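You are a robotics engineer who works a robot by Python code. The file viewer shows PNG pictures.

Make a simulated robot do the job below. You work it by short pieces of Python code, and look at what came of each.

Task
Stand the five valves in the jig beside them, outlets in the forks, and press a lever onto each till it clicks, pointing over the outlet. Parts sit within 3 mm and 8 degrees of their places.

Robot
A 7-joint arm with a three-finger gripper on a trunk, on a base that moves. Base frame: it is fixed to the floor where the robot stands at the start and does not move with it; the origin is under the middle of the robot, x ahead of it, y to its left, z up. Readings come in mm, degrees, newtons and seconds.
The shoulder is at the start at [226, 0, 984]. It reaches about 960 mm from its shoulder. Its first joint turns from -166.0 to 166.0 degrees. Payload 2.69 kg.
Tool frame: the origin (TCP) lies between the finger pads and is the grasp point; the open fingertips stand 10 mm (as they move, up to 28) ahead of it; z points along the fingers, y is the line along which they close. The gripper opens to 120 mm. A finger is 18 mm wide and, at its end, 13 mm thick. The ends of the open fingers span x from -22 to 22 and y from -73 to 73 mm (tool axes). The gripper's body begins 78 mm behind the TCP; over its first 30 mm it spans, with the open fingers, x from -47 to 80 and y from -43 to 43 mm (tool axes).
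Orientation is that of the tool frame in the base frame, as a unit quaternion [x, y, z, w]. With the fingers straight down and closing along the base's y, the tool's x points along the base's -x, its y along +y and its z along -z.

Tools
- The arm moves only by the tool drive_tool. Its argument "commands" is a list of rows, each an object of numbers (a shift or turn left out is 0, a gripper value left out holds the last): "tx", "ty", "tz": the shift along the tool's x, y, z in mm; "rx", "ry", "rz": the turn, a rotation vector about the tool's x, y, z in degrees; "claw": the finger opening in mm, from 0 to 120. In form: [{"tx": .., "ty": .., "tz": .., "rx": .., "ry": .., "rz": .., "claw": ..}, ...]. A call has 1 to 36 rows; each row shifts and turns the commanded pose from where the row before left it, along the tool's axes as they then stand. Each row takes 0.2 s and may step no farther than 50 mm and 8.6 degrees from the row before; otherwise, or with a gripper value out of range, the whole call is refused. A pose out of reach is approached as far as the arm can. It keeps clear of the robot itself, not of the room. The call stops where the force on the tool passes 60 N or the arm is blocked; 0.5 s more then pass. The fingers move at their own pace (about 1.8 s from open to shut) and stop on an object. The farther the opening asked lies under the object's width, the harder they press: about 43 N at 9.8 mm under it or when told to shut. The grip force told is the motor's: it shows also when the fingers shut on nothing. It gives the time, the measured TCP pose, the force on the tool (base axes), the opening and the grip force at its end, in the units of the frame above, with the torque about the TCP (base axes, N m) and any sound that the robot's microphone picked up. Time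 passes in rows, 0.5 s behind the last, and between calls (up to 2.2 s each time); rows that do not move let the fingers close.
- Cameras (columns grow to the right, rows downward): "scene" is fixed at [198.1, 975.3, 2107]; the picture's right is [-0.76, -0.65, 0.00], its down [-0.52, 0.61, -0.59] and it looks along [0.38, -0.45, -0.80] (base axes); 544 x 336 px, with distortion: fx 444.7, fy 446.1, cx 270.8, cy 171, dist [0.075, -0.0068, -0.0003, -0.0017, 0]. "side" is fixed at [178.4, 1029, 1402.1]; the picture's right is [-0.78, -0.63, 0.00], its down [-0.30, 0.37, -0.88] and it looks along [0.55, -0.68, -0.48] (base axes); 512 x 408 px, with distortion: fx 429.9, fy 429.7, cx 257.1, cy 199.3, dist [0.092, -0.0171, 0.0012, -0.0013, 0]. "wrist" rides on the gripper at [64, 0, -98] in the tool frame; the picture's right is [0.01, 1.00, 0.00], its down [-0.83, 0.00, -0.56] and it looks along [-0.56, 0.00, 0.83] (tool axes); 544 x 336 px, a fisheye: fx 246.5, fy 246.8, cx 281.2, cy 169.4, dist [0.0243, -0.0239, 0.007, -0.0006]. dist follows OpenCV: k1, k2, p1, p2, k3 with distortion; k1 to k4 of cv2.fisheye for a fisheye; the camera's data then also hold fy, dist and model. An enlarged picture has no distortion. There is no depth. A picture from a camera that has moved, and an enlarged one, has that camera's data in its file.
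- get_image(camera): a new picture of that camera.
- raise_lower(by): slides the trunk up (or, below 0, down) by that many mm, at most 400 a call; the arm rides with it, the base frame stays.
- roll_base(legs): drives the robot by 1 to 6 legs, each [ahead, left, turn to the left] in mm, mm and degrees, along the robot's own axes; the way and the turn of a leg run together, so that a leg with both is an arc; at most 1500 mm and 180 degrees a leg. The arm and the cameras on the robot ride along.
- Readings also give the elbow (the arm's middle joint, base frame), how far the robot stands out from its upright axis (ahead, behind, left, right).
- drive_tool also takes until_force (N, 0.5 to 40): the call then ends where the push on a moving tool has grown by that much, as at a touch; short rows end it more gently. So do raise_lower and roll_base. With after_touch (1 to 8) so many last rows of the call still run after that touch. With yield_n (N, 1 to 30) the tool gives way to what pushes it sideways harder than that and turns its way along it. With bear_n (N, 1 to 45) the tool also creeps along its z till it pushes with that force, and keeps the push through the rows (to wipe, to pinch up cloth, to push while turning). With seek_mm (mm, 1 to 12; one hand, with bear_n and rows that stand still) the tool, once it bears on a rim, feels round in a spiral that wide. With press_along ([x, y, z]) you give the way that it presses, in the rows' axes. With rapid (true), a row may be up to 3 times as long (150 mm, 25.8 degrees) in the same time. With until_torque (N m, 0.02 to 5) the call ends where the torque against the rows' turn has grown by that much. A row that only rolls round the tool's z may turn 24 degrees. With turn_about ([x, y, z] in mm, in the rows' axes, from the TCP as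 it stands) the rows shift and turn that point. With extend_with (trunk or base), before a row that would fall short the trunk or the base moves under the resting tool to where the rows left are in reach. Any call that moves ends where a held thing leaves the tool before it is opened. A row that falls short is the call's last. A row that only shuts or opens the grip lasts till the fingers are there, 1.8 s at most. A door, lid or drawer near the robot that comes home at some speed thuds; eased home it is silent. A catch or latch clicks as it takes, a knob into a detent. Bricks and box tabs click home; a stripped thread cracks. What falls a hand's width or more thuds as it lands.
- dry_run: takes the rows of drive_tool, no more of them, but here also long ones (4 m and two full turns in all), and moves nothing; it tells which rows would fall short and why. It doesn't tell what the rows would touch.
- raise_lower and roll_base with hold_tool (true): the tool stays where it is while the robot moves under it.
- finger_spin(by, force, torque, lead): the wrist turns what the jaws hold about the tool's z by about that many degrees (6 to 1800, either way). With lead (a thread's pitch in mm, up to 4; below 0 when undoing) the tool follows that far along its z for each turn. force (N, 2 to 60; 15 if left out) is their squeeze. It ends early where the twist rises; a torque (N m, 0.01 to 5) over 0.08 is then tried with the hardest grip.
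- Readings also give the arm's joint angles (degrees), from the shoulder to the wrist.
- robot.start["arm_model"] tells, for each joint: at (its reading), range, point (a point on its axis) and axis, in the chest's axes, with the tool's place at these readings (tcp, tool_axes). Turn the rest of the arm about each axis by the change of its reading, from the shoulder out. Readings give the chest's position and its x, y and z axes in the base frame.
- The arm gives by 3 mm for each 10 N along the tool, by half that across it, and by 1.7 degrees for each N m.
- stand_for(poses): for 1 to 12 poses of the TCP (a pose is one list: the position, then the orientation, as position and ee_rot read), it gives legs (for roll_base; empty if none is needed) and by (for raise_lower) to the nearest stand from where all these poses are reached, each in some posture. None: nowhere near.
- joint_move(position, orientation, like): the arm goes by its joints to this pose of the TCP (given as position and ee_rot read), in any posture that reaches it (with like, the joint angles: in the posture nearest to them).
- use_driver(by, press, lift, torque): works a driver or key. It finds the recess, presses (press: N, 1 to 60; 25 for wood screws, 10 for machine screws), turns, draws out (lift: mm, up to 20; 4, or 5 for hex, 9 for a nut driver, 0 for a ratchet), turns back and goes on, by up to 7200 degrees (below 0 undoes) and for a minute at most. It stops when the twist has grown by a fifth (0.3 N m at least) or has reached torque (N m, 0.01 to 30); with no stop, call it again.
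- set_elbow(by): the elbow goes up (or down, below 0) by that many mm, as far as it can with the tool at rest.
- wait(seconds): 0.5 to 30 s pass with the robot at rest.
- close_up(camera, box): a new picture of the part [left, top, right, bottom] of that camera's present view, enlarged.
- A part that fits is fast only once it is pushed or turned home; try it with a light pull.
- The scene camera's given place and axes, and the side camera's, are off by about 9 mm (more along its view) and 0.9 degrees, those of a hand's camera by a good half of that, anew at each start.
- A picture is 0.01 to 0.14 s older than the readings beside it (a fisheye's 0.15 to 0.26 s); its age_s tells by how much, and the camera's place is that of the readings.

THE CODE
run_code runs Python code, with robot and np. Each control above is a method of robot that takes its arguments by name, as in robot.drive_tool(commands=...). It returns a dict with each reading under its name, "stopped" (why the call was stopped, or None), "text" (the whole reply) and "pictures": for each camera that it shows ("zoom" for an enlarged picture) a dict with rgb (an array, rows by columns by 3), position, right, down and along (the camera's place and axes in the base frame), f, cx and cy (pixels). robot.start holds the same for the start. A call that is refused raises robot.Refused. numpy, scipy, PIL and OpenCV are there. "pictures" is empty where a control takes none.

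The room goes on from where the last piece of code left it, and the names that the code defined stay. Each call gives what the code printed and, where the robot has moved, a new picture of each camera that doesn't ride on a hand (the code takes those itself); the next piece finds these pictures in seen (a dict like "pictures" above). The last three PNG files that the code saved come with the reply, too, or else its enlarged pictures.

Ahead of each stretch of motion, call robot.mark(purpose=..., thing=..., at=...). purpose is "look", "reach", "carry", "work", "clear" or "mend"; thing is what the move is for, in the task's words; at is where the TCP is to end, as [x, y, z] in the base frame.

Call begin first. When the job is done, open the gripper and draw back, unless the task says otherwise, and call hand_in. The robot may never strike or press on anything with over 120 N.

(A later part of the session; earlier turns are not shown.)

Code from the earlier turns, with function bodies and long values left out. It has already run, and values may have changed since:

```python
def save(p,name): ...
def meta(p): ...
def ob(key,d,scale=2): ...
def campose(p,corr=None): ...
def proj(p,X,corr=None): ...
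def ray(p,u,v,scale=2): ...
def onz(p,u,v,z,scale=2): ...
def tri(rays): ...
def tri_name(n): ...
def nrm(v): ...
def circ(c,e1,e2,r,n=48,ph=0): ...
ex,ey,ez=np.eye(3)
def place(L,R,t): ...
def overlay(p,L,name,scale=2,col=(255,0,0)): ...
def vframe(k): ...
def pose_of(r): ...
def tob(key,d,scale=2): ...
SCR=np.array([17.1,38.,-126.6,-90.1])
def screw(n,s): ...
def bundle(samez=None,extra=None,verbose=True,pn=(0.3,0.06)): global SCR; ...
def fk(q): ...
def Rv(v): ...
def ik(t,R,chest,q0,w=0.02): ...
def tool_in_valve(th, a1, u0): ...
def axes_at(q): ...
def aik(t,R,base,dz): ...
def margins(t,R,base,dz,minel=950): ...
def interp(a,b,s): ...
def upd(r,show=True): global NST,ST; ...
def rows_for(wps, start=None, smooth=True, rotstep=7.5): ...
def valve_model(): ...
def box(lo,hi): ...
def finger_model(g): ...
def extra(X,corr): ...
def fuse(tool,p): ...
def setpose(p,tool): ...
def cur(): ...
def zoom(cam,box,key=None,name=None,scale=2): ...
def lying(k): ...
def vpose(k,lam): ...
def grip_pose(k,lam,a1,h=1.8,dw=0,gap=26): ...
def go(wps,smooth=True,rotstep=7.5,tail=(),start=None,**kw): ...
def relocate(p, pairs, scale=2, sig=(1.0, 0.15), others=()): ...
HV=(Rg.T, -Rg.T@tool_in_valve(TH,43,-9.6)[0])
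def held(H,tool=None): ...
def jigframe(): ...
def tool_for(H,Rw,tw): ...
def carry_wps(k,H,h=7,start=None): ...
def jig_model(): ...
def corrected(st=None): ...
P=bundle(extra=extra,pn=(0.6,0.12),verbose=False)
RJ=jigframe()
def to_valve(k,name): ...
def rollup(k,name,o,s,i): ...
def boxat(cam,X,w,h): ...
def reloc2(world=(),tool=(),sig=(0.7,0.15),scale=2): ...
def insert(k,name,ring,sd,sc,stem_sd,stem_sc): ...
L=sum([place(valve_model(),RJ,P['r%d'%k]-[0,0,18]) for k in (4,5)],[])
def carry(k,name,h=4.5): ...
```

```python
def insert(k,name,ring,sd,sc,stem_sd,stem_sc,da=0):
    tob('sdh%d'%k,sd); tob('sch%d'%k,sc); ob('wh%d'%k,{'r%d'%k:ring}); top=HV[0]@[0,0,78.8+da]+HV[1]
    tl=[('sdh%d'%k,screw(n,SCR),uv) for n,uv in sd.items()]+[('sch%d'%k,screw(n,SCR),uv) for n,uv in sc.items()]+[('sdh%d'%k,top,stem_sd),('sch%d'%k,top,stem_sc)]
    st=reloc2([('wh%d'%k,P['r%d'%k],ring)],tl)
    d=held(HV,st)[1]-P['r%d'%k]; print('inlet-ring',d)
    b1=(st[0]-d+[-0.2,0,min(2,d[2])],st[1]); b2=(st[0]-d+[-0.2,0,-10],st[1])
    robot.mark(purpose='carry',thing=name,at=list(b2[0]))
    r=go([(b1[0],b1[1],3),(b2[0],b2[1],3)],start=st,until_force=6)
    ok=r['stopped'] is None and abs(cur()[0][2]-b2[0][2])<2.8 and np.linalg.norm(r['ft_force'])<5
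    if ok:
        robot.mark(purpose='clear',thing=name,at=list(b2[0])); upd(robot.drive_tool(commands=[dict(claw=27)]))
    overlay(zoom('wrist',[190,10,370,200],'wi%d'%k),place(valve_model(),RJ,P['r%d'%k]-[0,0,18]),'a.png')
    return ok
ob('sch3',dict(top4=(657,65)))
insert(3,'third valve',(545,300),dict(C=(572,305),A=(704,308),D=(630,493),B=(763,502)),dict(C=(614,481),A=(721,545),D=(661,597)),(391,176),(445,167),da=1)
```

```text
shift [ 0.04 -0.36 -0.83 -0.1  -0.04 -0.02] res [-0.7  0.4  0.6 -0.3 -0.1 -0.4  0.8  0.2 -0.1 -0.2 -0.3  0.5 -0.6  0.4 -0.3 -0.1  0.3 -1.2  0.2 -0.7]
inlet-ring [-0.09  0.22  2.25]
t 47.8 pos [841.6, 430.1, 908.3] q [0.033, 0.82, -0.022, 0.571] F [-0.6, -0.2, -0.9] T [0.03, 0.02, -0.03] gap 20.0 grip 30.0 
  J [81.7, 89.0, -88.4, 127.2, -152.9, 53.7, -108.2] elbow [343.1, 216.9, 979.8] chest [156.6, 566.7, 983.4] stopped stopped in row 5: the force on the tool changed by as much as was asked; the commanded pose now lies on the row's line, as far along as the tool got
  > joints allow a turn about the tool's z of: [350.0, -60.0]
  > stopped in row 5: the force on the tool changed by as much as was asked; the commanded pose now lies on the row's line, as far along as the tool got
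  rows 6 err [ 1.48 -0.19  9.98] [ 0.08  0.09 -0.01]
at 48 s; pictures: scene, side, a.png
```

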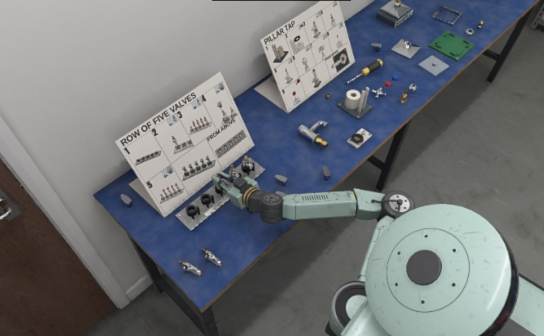

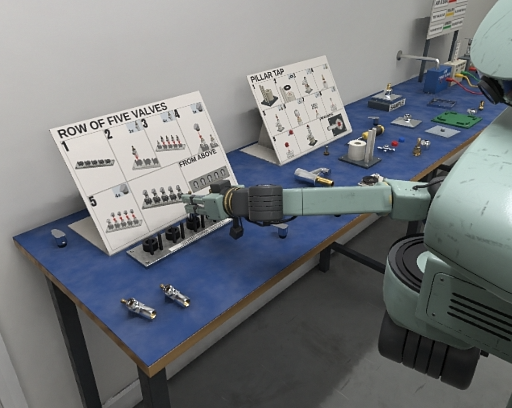

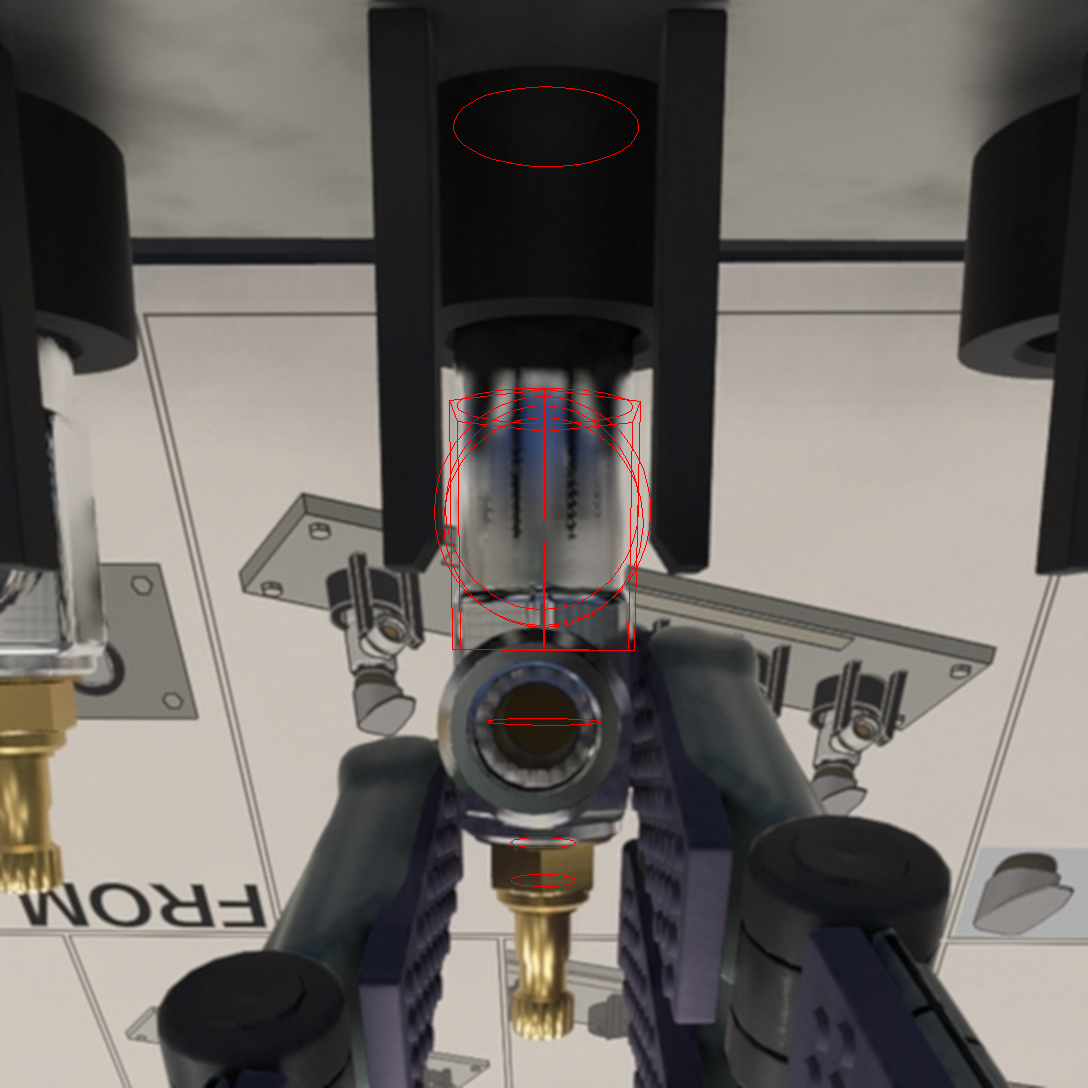

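```python
def rimview(k,name='c.png'):
    p=zoom('side',boxat('side',P['r%d'%k]+[0,0,5],36,29),'sdy'); q=dict(p); q['rgb']=(255*(p['rgb']/255.)**.5).astype(np.uint8)
    overlay(q,[circ(P['r%d'%k]+[0,0,h],ex,ey,9.5) for h in (0,15)]+[circ(P['r%d'%k],ex,ey,17.1)],name)
    print(proj(p,P['r%d'%k])*2+.5, proj(p,held(HV)[1])*2+.5)
rimview(3)
k=3;L=place(valve_model(),*held(HV))+place(jig_model(),RJ,P['r%d'%k]); X=P['r%d'%k]+[-25,0,40]
overlay(zoom('side',boxat('side',X,80,64),'sdx2'),L,'a.png')
```

```text
[527.99 449.68] [519.56 445.36]
at 48 s; pictures: c.png, a.png
```

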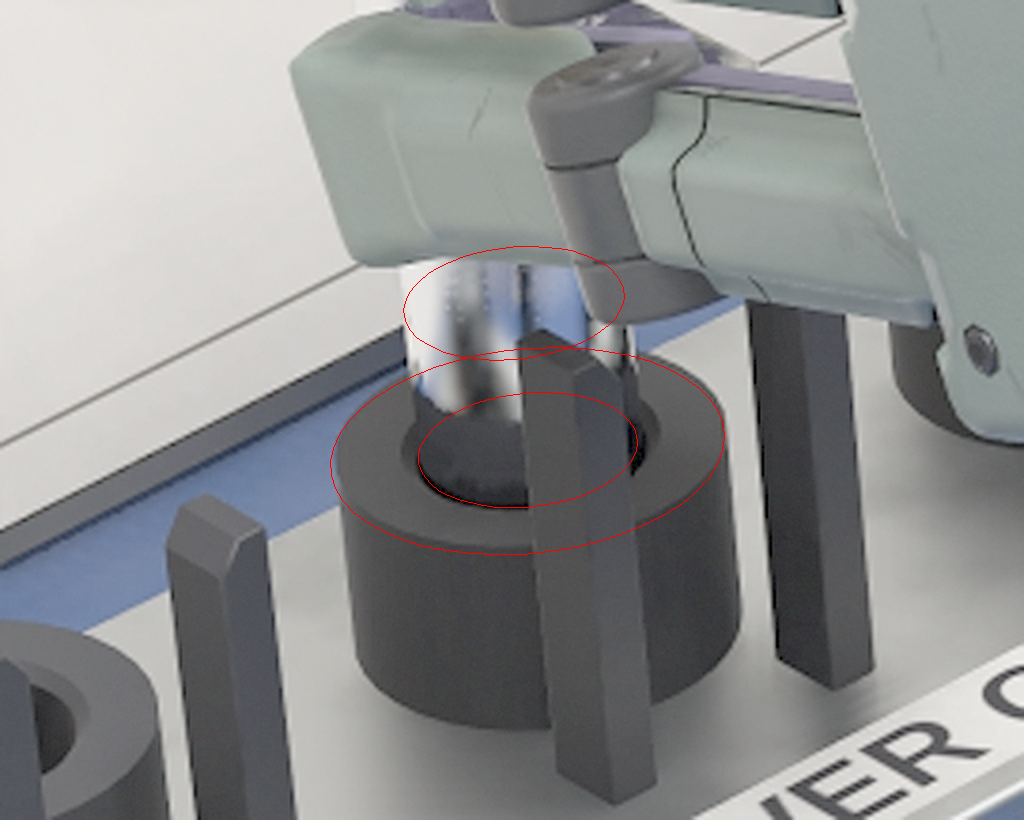

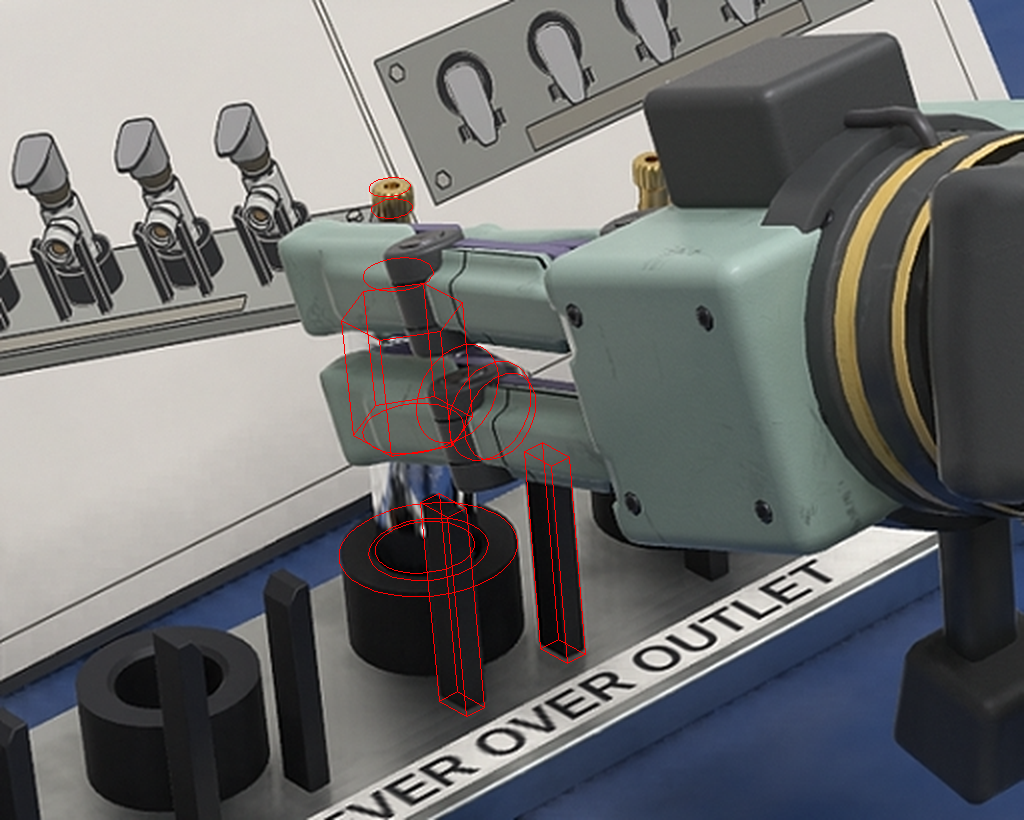

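```python
t,R=cur(); d=np.array([-0.9,0.3,0])
robot.mark(purpose='carry',thing='third valve',at=list(t+d+[0,0,-9.5]))
r=go([(t+d,R,3),(t+d+[0,0,-3],R,1.5),(t+d+[0,0,-9.5],R,3.5)],until_force=7)
overlay(zoom('wrist',[190,10,370,200],'wi3'),place(valve_model(),*held(HV)),'a.png')
```

```text
t 49.3 pos [840.8, 429.7, 900.4] q [0.033, 0.819, -0.021, 0.572] F [1.1, 1.7, -0.5] T [0.11, 0.0, 0.03] gap 20.0 grip 29.6 
  J [81.9, 87.9, -89.5, 127.2, -154.4, 53.3, -108.0] elbow [342.9, 214.0, 969.1] chest [156.5, 566.9, 983.4] stopped None
  > joints allow a turn about the tool's z of: [350.0, -100.0]
  rows 6 err [-0.21 -0.38  0.28] [ 0.09 -0.09  0.09]
at 49 s; pictures: scene, side, a.png
```

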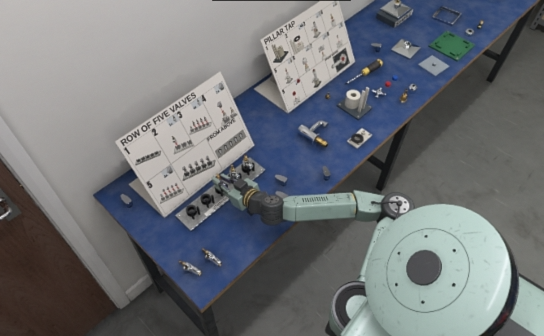

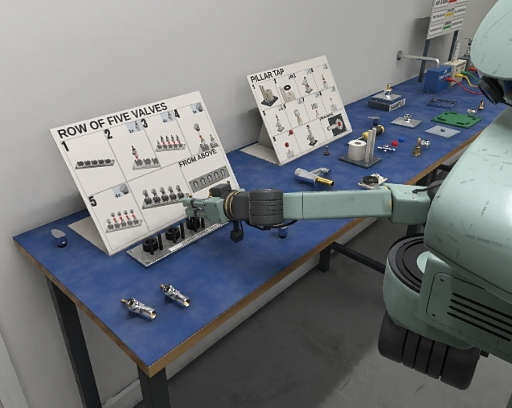

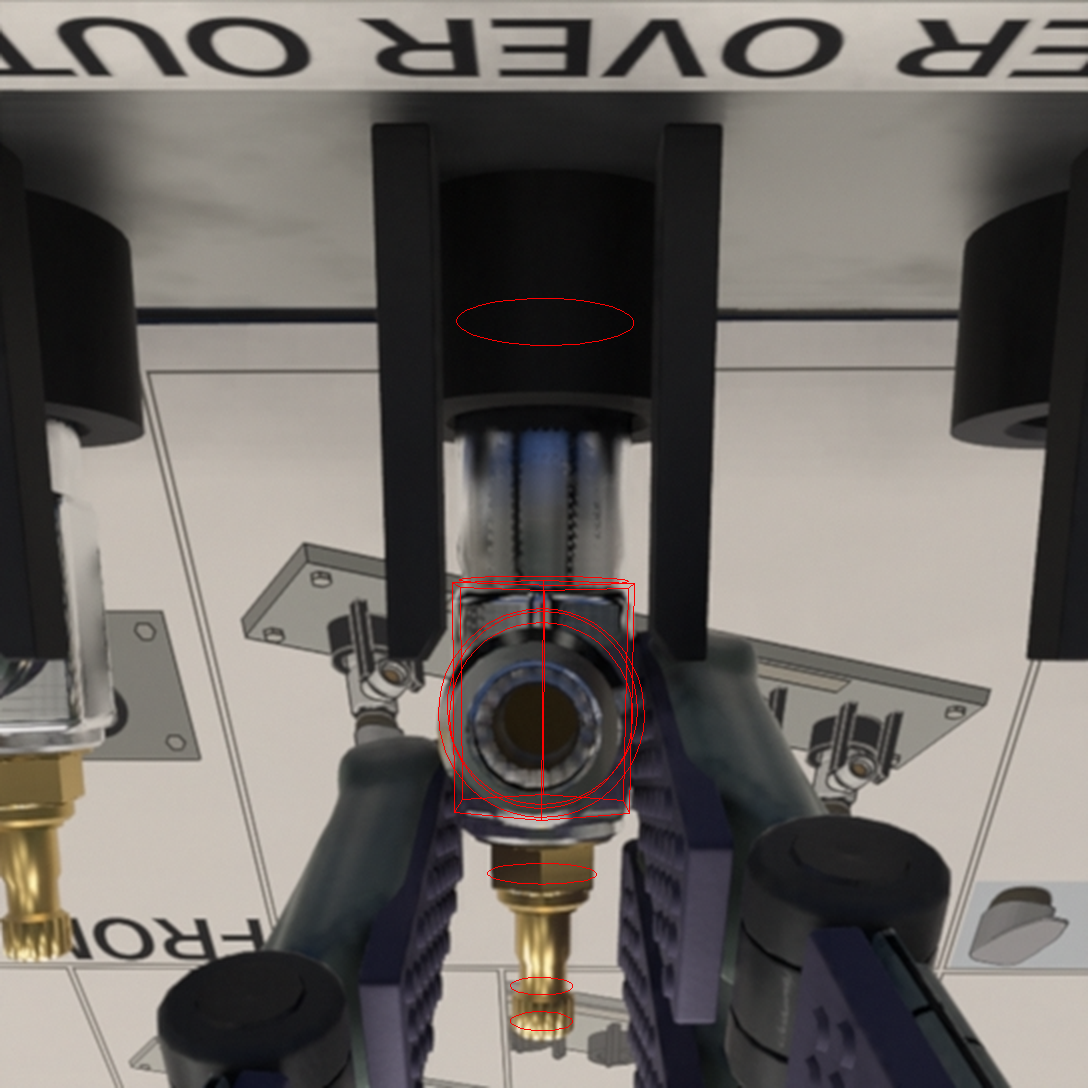

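```python
robot.mark(purpose='clear',thing='third valve',at=list(cur()[0])); upd(robot.drive_tool(commands=[dict(claw=27)]))
zoom('wrist',[190,10,370,200],'wr3','c.png',scale=1)
to_valve(2,'fourth valve')
L=sum([place(valve_model(),RJ,P['r%d'%k]-[0,0,18]) for k in (3,4,5)],[])
overlay(zoom('side',[170,172,260,244],'sd_s3'),L,'b.png')
```

```text
t 49.8 pos [840.8, 429.9, 899.2] q [0.031, 0.818, -0.023, 0.574] F [-0.9, 0.3, -0.3] T [0.0, 0.03, -0.03] gap 27.4 grip 0.0 
  J [82.0, 87.8, -89.6, 127.3, -155.0, 53.3, -108.1] elbow [341.6, 216.6, 971.6] chest [156.6, 566.8, 983.4] stopped None
  > mean force: [-0.21, 0.5, -0.12]
  > joints allow a turn about the tool's z of: [350.0, -100.0]
every row is in reach
t 54.2 pos [735.9, 641.7, 863.6] q [0.054, 0.958, -0.219, -0.175] F [0.4, -0.1, -0.6] T [-0.04, 0.04, -0.02] gap 27.4 grip 0.0 
  J [22.7, 111.6, -104.2, 80.8, -63.1, 112.7, -119.8] elbow [578.7, 466.7, 1111.9] chest [156.5, 566.7, 983.3] stopped None
  > joints allow a turn about the tool's z of: [300.0, -50.0]
  rows 20 err [-1.16  0.9  -0.12] [-0.01  0.19  0.01]
at 54 s; pictures: scene, side, c.png, a.png, b.png
```

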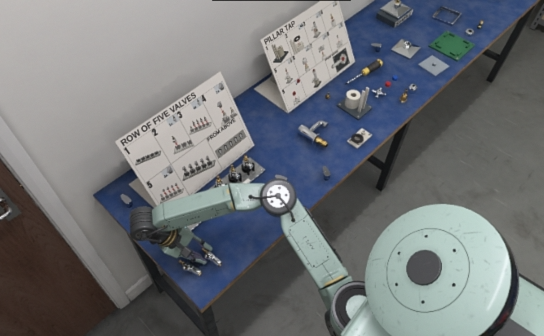

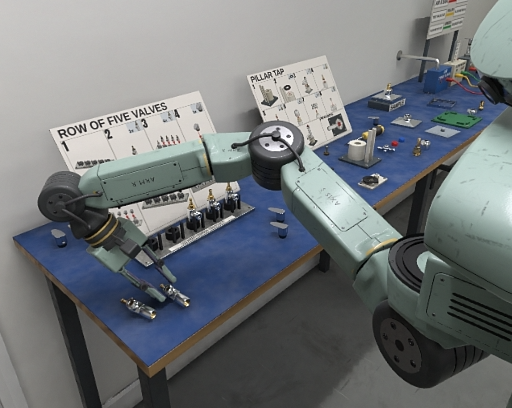

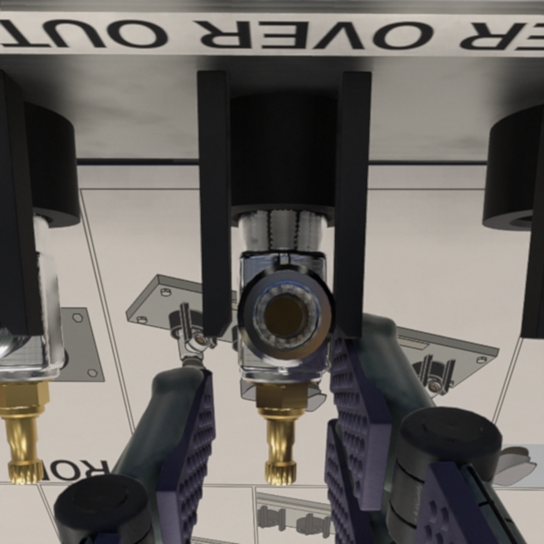

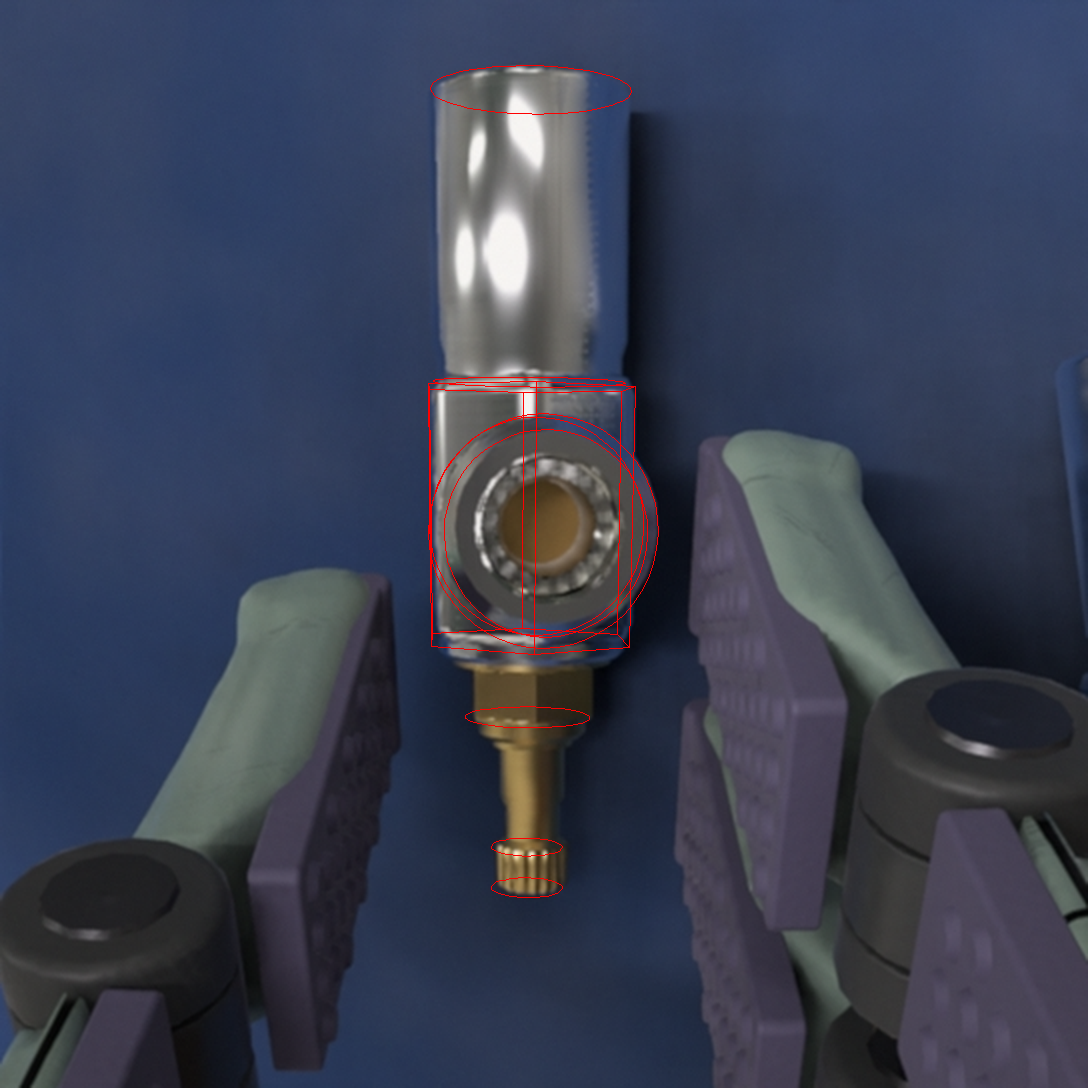

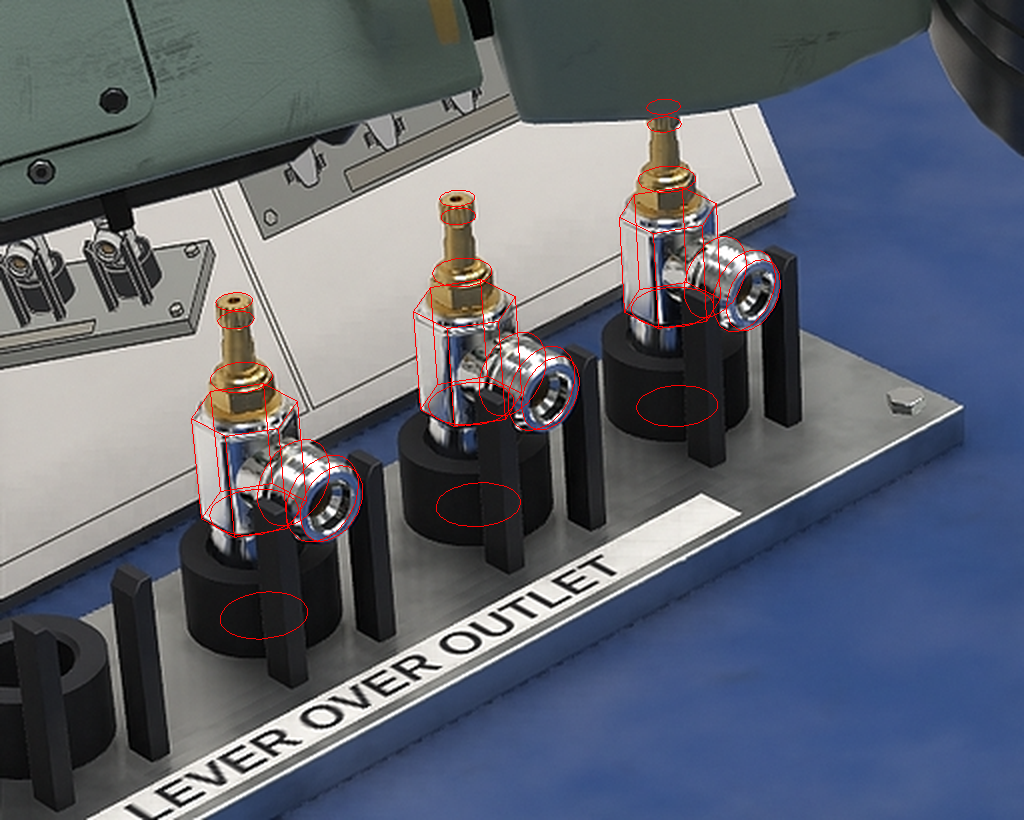

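```python
ob('sd_s3',dict(top3=(234,301),top4=(456,199)))
rollup(2,'fourth valve',(547,527),(531,870),(532,91))
```

```text
shift [ 0.47 -0.12  0.56 -0.01  0.07 -0.18] res [ 0.09  1.71 -1.07 -0.74  0.72 -1.07]
t 56.5 pos [736.2, 617.8, 854.9] q [0.016, 0.985, 0.006, -0.17] F [0.6, -1.2, -0.5] T [-0.01, 0.0, 0.0] gap 19.9 grip 30.5 
  J [39.8, 105.9, -92.9, 87.8, -58.9, 100.4, -129.8] elbow [544.8, 370.7, 1082.7] chest [156.6, 566.7, 983.3] stopped None
  > joints allow a turn about the tool's z of: [310.0, -40.0]
  rows 7 err [ 0.63 -0.44 -0.23] [ 0.26 -0.36  0.09]
at 57 s; pictures: scene, side, a.png
```

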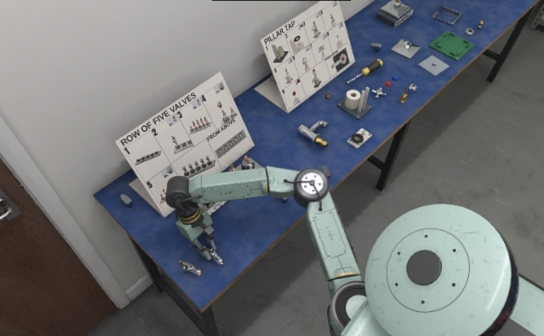

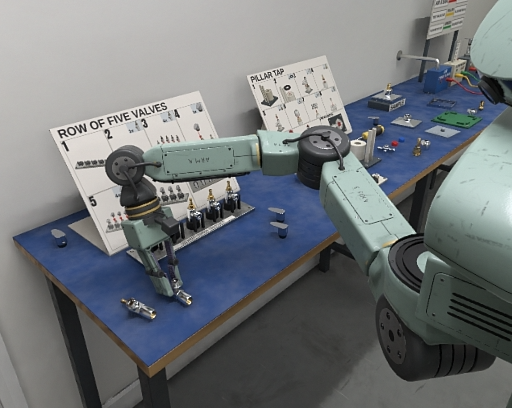

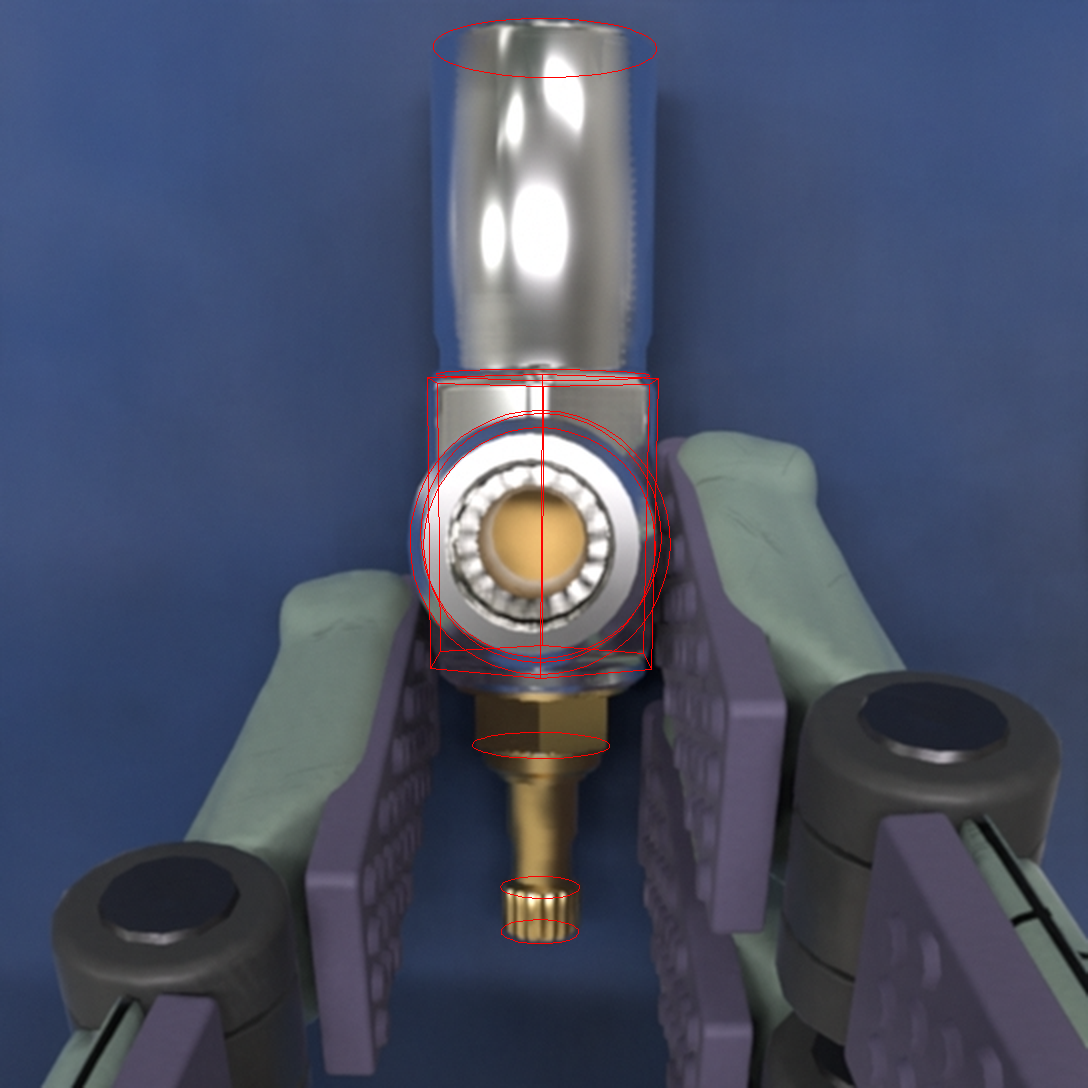

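```python
carry(2,'fourth valve',4.5)
rimview(2,'c.png')
```

```text
every row is in reach
t 60.8 pos [845.6, 492.9, 914.0] q [0.033, 0.822, -0.023, 0.568] F [0.1, -0.4, -1.1] T [-0.01, -0.01, -0.01] gap 19.9 grip 30.2 
  J [73.2, 93.2, -89.4, 129.0, -154.6, 61.9, -99.8] elbow [393.8, 234.9, 1007.1] chest [156.7, 566.7, 983.5] stopped None
  > joints allow a turn about the tool's z of: [320.0, -70.0]
  rows 20 err [-0.44  1.43 -0.37] [ 0.02  0.66 -0.12]
[514.24 451.69] [505.93 424.86]
at 61 s; pictures: scene, side, a.png, b.png, c.png
```

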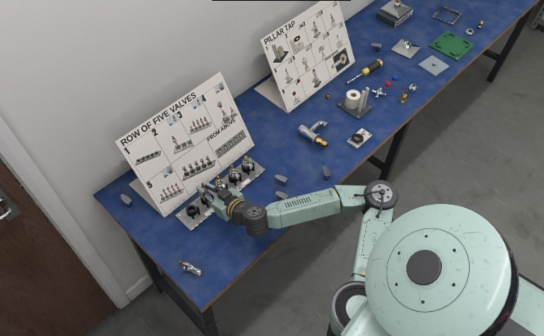

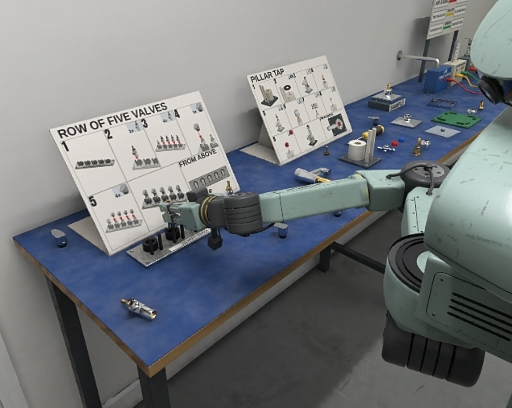

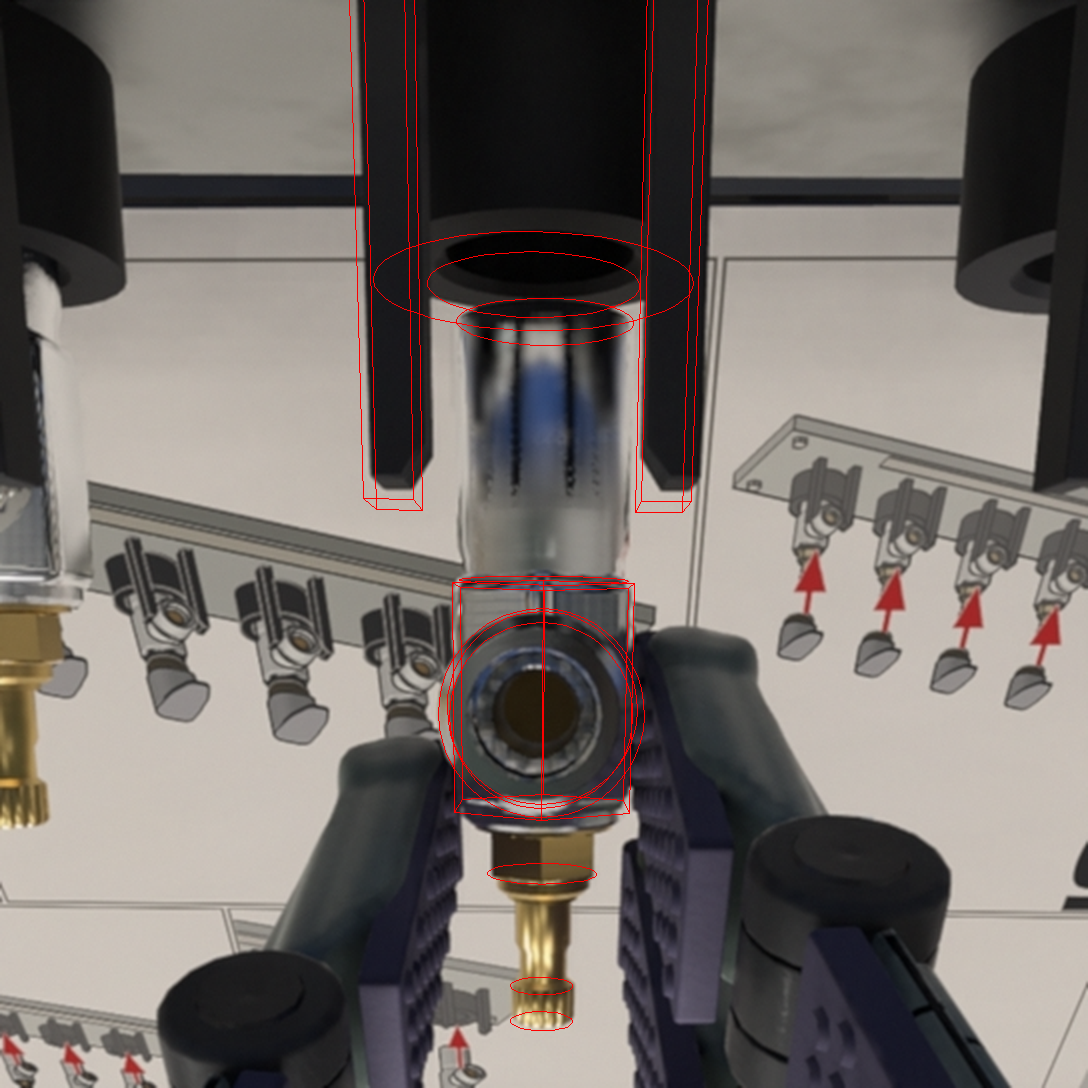

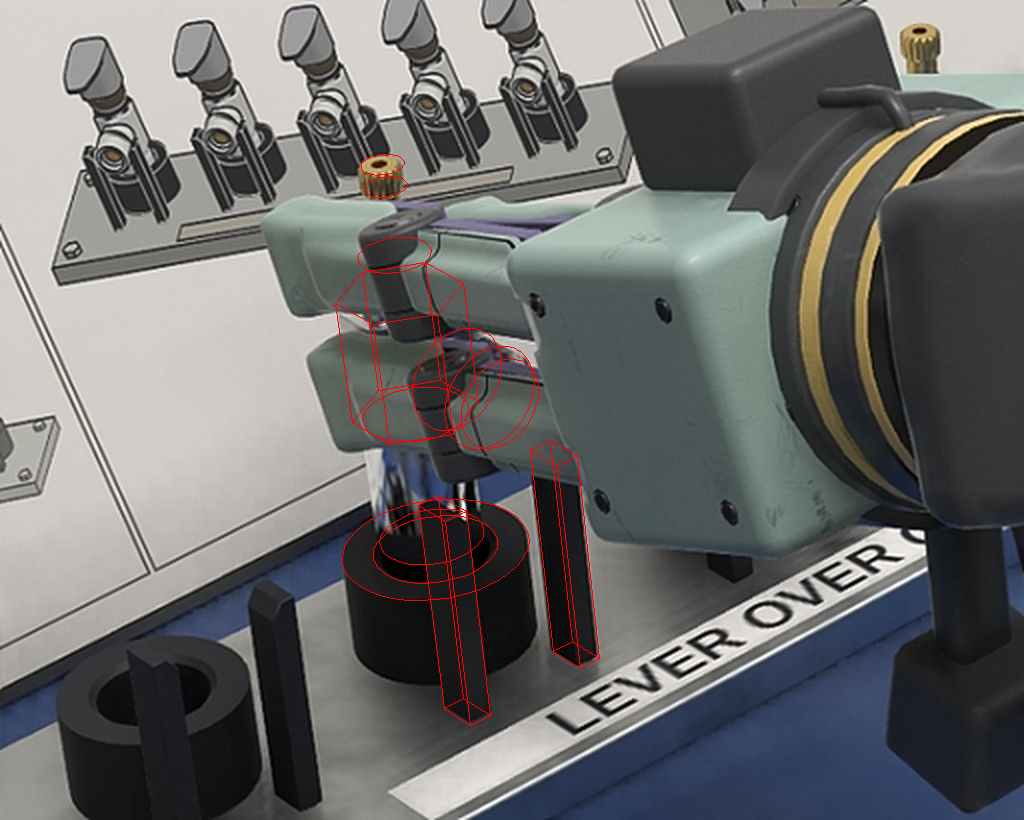

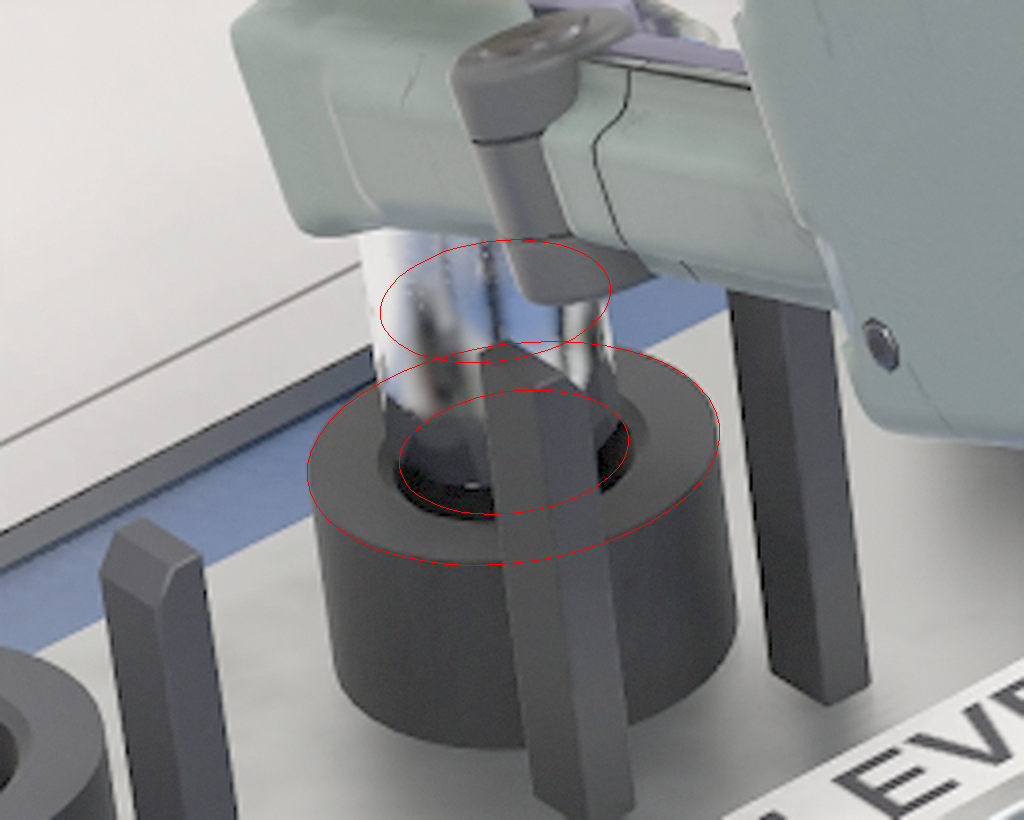

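```python
tob('sdh2',dict(C=(537,305),A=(664,310),D=(602,502),B=(729,513))); ob('wh2',dict(r2=(539,260)))
t,R=cur(); d=np.array([-0.6,-0.4,0])
robot.mark(purpose='carry',thing='fourth valve',at=list(t+d+[0,0,-14.5]))
r=go([(t+d+[0,0,-2],R,3),(t+d+[0,0,-7],R,1.7),(t+d+[0,0,-14.3],R,3.7)],until_force=7)
overlay(zoom('wrist',[190,10,370,200],'wi2'),place(valve_model(),*held(HV)),'a.png')
if r['stopped']: rimview(2)
```

```text
t 62.6 pos [844.2, 493.0, 899.6] q [0.032, 0.819, -0.022, 0.572] F [-1.2, 1.9, -1.0] T [0.09, 0.09, 0.07] gap 19.9 grip 29.6 
  J [73.5, 91.4, -91.3, 129.2, -157.9, 61.5, -99.0] elbow [394.4, 229.9, 994.0] chest [156.5, 566.9, 983.6] stopped None
  > joints allow a turn about the tool's z of: [320.0, -110.0]
  rows 7 err [0.08 0.23 1.19] [ 0.04 -0.55  0.04]
at 63 s; pictures: scene, side, a.png
```

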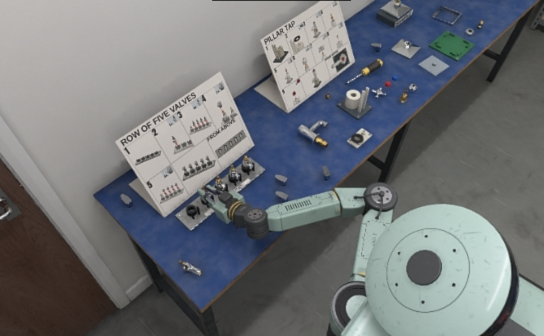

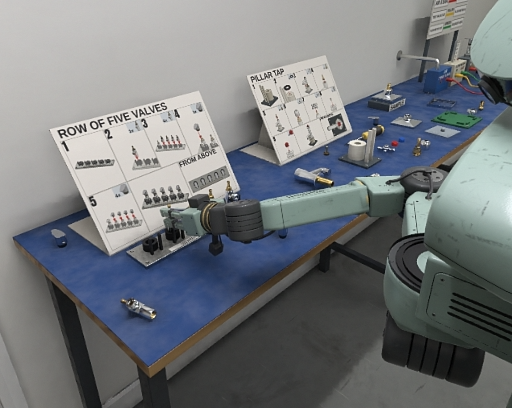

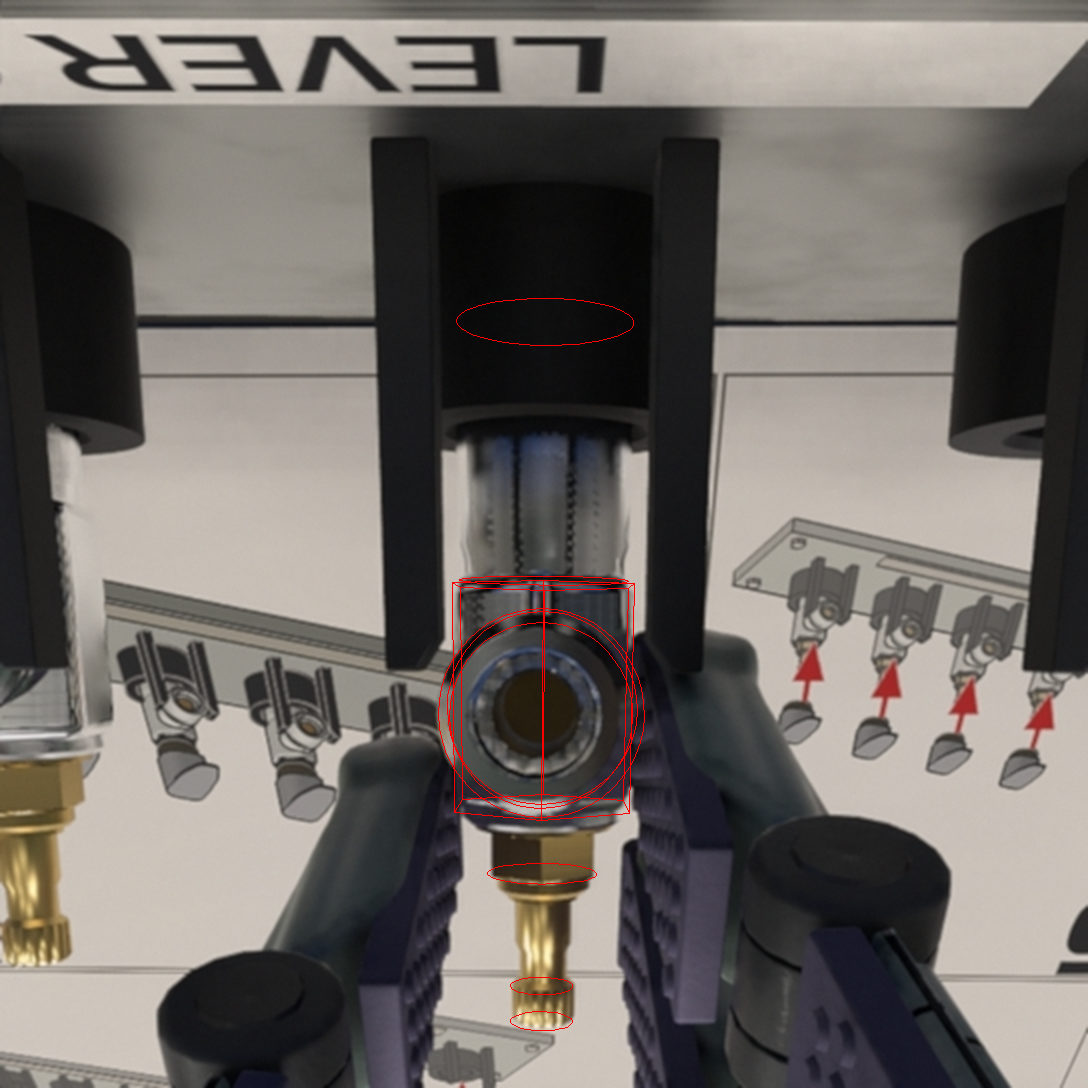

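```python
robot.mark(purpose='clear',thing='fourth valve',at=list(cur()[0])); upd(robot.drive_tool(commands=[dict(claw=27)]))
zoom('wrist',[190,10,370,200],'wr2','c.png',scale=1)
to_valve(1,'fifth valve')
L=sum([place(valve_model(),RJ,P['r%d'%k]-[0,0,18]) for k in (2,3,4,5)],[])
overlay(zoom('side',[150,172,260,260],'sd_s2'),L,'b.png')
```

```text
t 63.2 pos [845.0, 490.3, 899.8] q [0.032, 0.819, -0.021, 0.572] F [-0.4, 0.3, 0.0] T [-0.01, -0.04, -0.02] gap 26.9 grip 0.0 
  J [73.5, 91.4, -91.3, 129.1, -157.7, 61.2, -99.1] elbow [393.2, 232.7, 992.9] chest [156.6, 566.8, 983.5] stopped None
  > mean force: [-0.32, 0.46, 0.11]
  > joints allow a turn about the tool's z of: [320.0, -110.0]
every row is in reach
t 67.7 pos [758.7, 712.7, 861.8] q [-0.036, 0.959, -0.236, -0.152] F [1.1, -0.2, -0.2] T [-0.03, -0.02, -0.01] gap 26.9 grip 0.0 
  J [8.8, 112.8, -111.5, 71.1, -63.3, 111.4, -129.4] elbow [595.2, 545.8, 1113.4] chest [155.7, 567.5, 985.2] stopped None
  > joints allow a turn about the tool's z of: [310.0, -40.0]
  rows 20 err [-0.56  1.35 -2.45] [-0.32  0.13 -0.02]
at 68 s; pictures: scene, side, c.png, a.png, b.png
```

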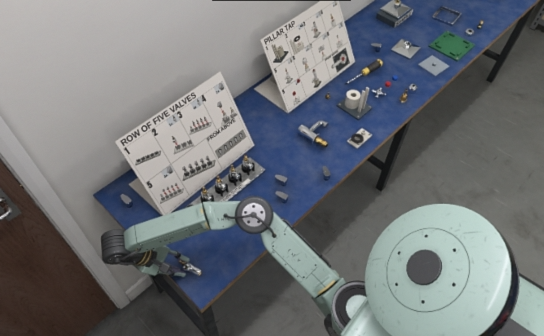

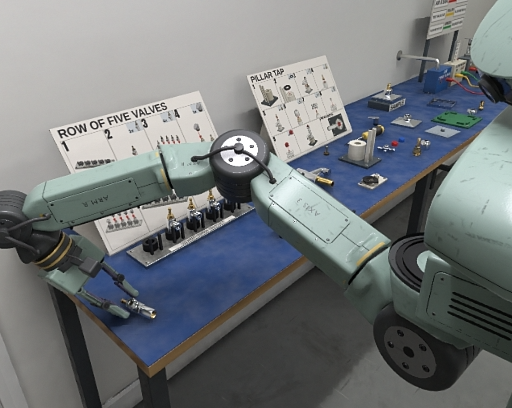

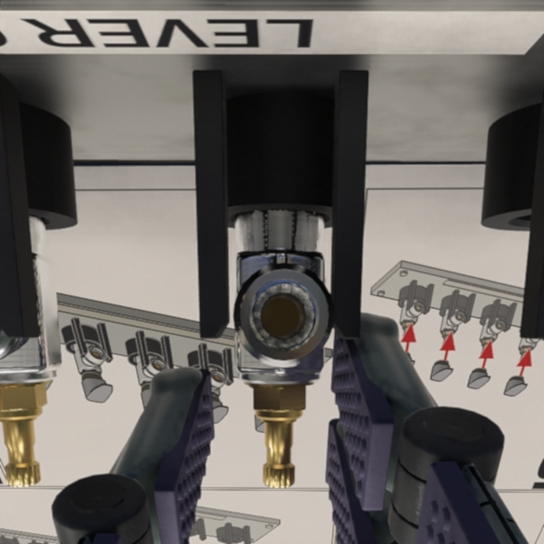

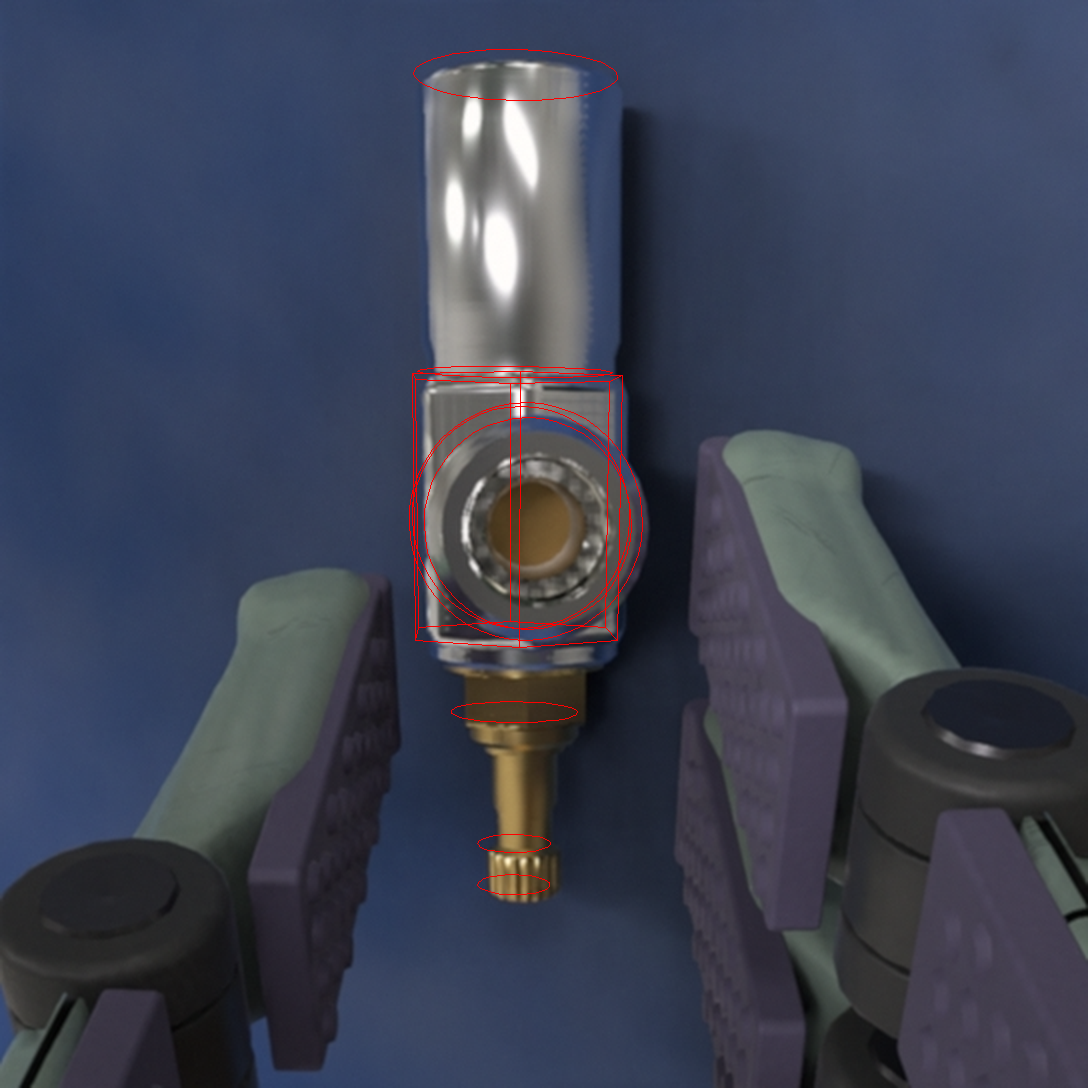

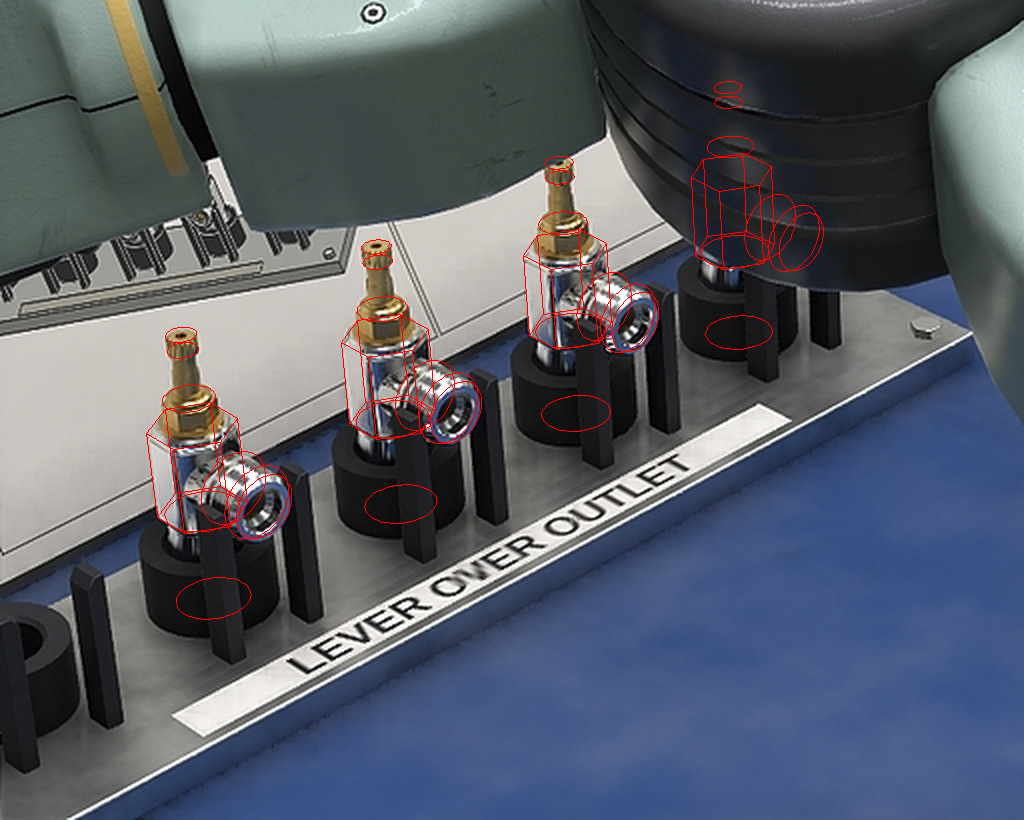

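```python
ob('sd_s2',dict(top2=(181,335),top3=(376,246)))
rollup(1,'fifth valve',(537,529),(524,876),(523,86))
w=carry_wps(1,HV,4.5); b=w[-1]
print(robot.dry_run(commands=rows_for(w+[(b[0]-[0,0,15],b[1],10),(b[0]+RJ[:,0]*26+[0,0,10],b[1],13)],start=cur()))['text'])
```

```text
shift [-0.24 -1.12  0.15 -0.02  0.18 -0.24] res [-0.55  2.91 -0.87 -2.54  1.02 -1.25]
t 70.0 pos [761.8, 688.5, 855.7] q [-0.078, 0.982, -0.012, -0.172] F [-1.0, -0.6, -0.2] T [-0.01, -0.01, 0.02] gap 20.1 grip 30.8 
  J [25.6, 108.9, -99.8, 77.3, -56.5, 100.1, -139.5] elbow [579.4, 448.9, 1094.1] chest [155.7, 567.5, 985.2] stopped None
  > joints allow a turn about the tool's z of: [320.0, -40.0]
  rows 7 err [-0.31 -0.05  0.17] [ 0.15 -0.13  0.17]
every row is in reach
at 70 s; pictures: scene, side, a.png
```

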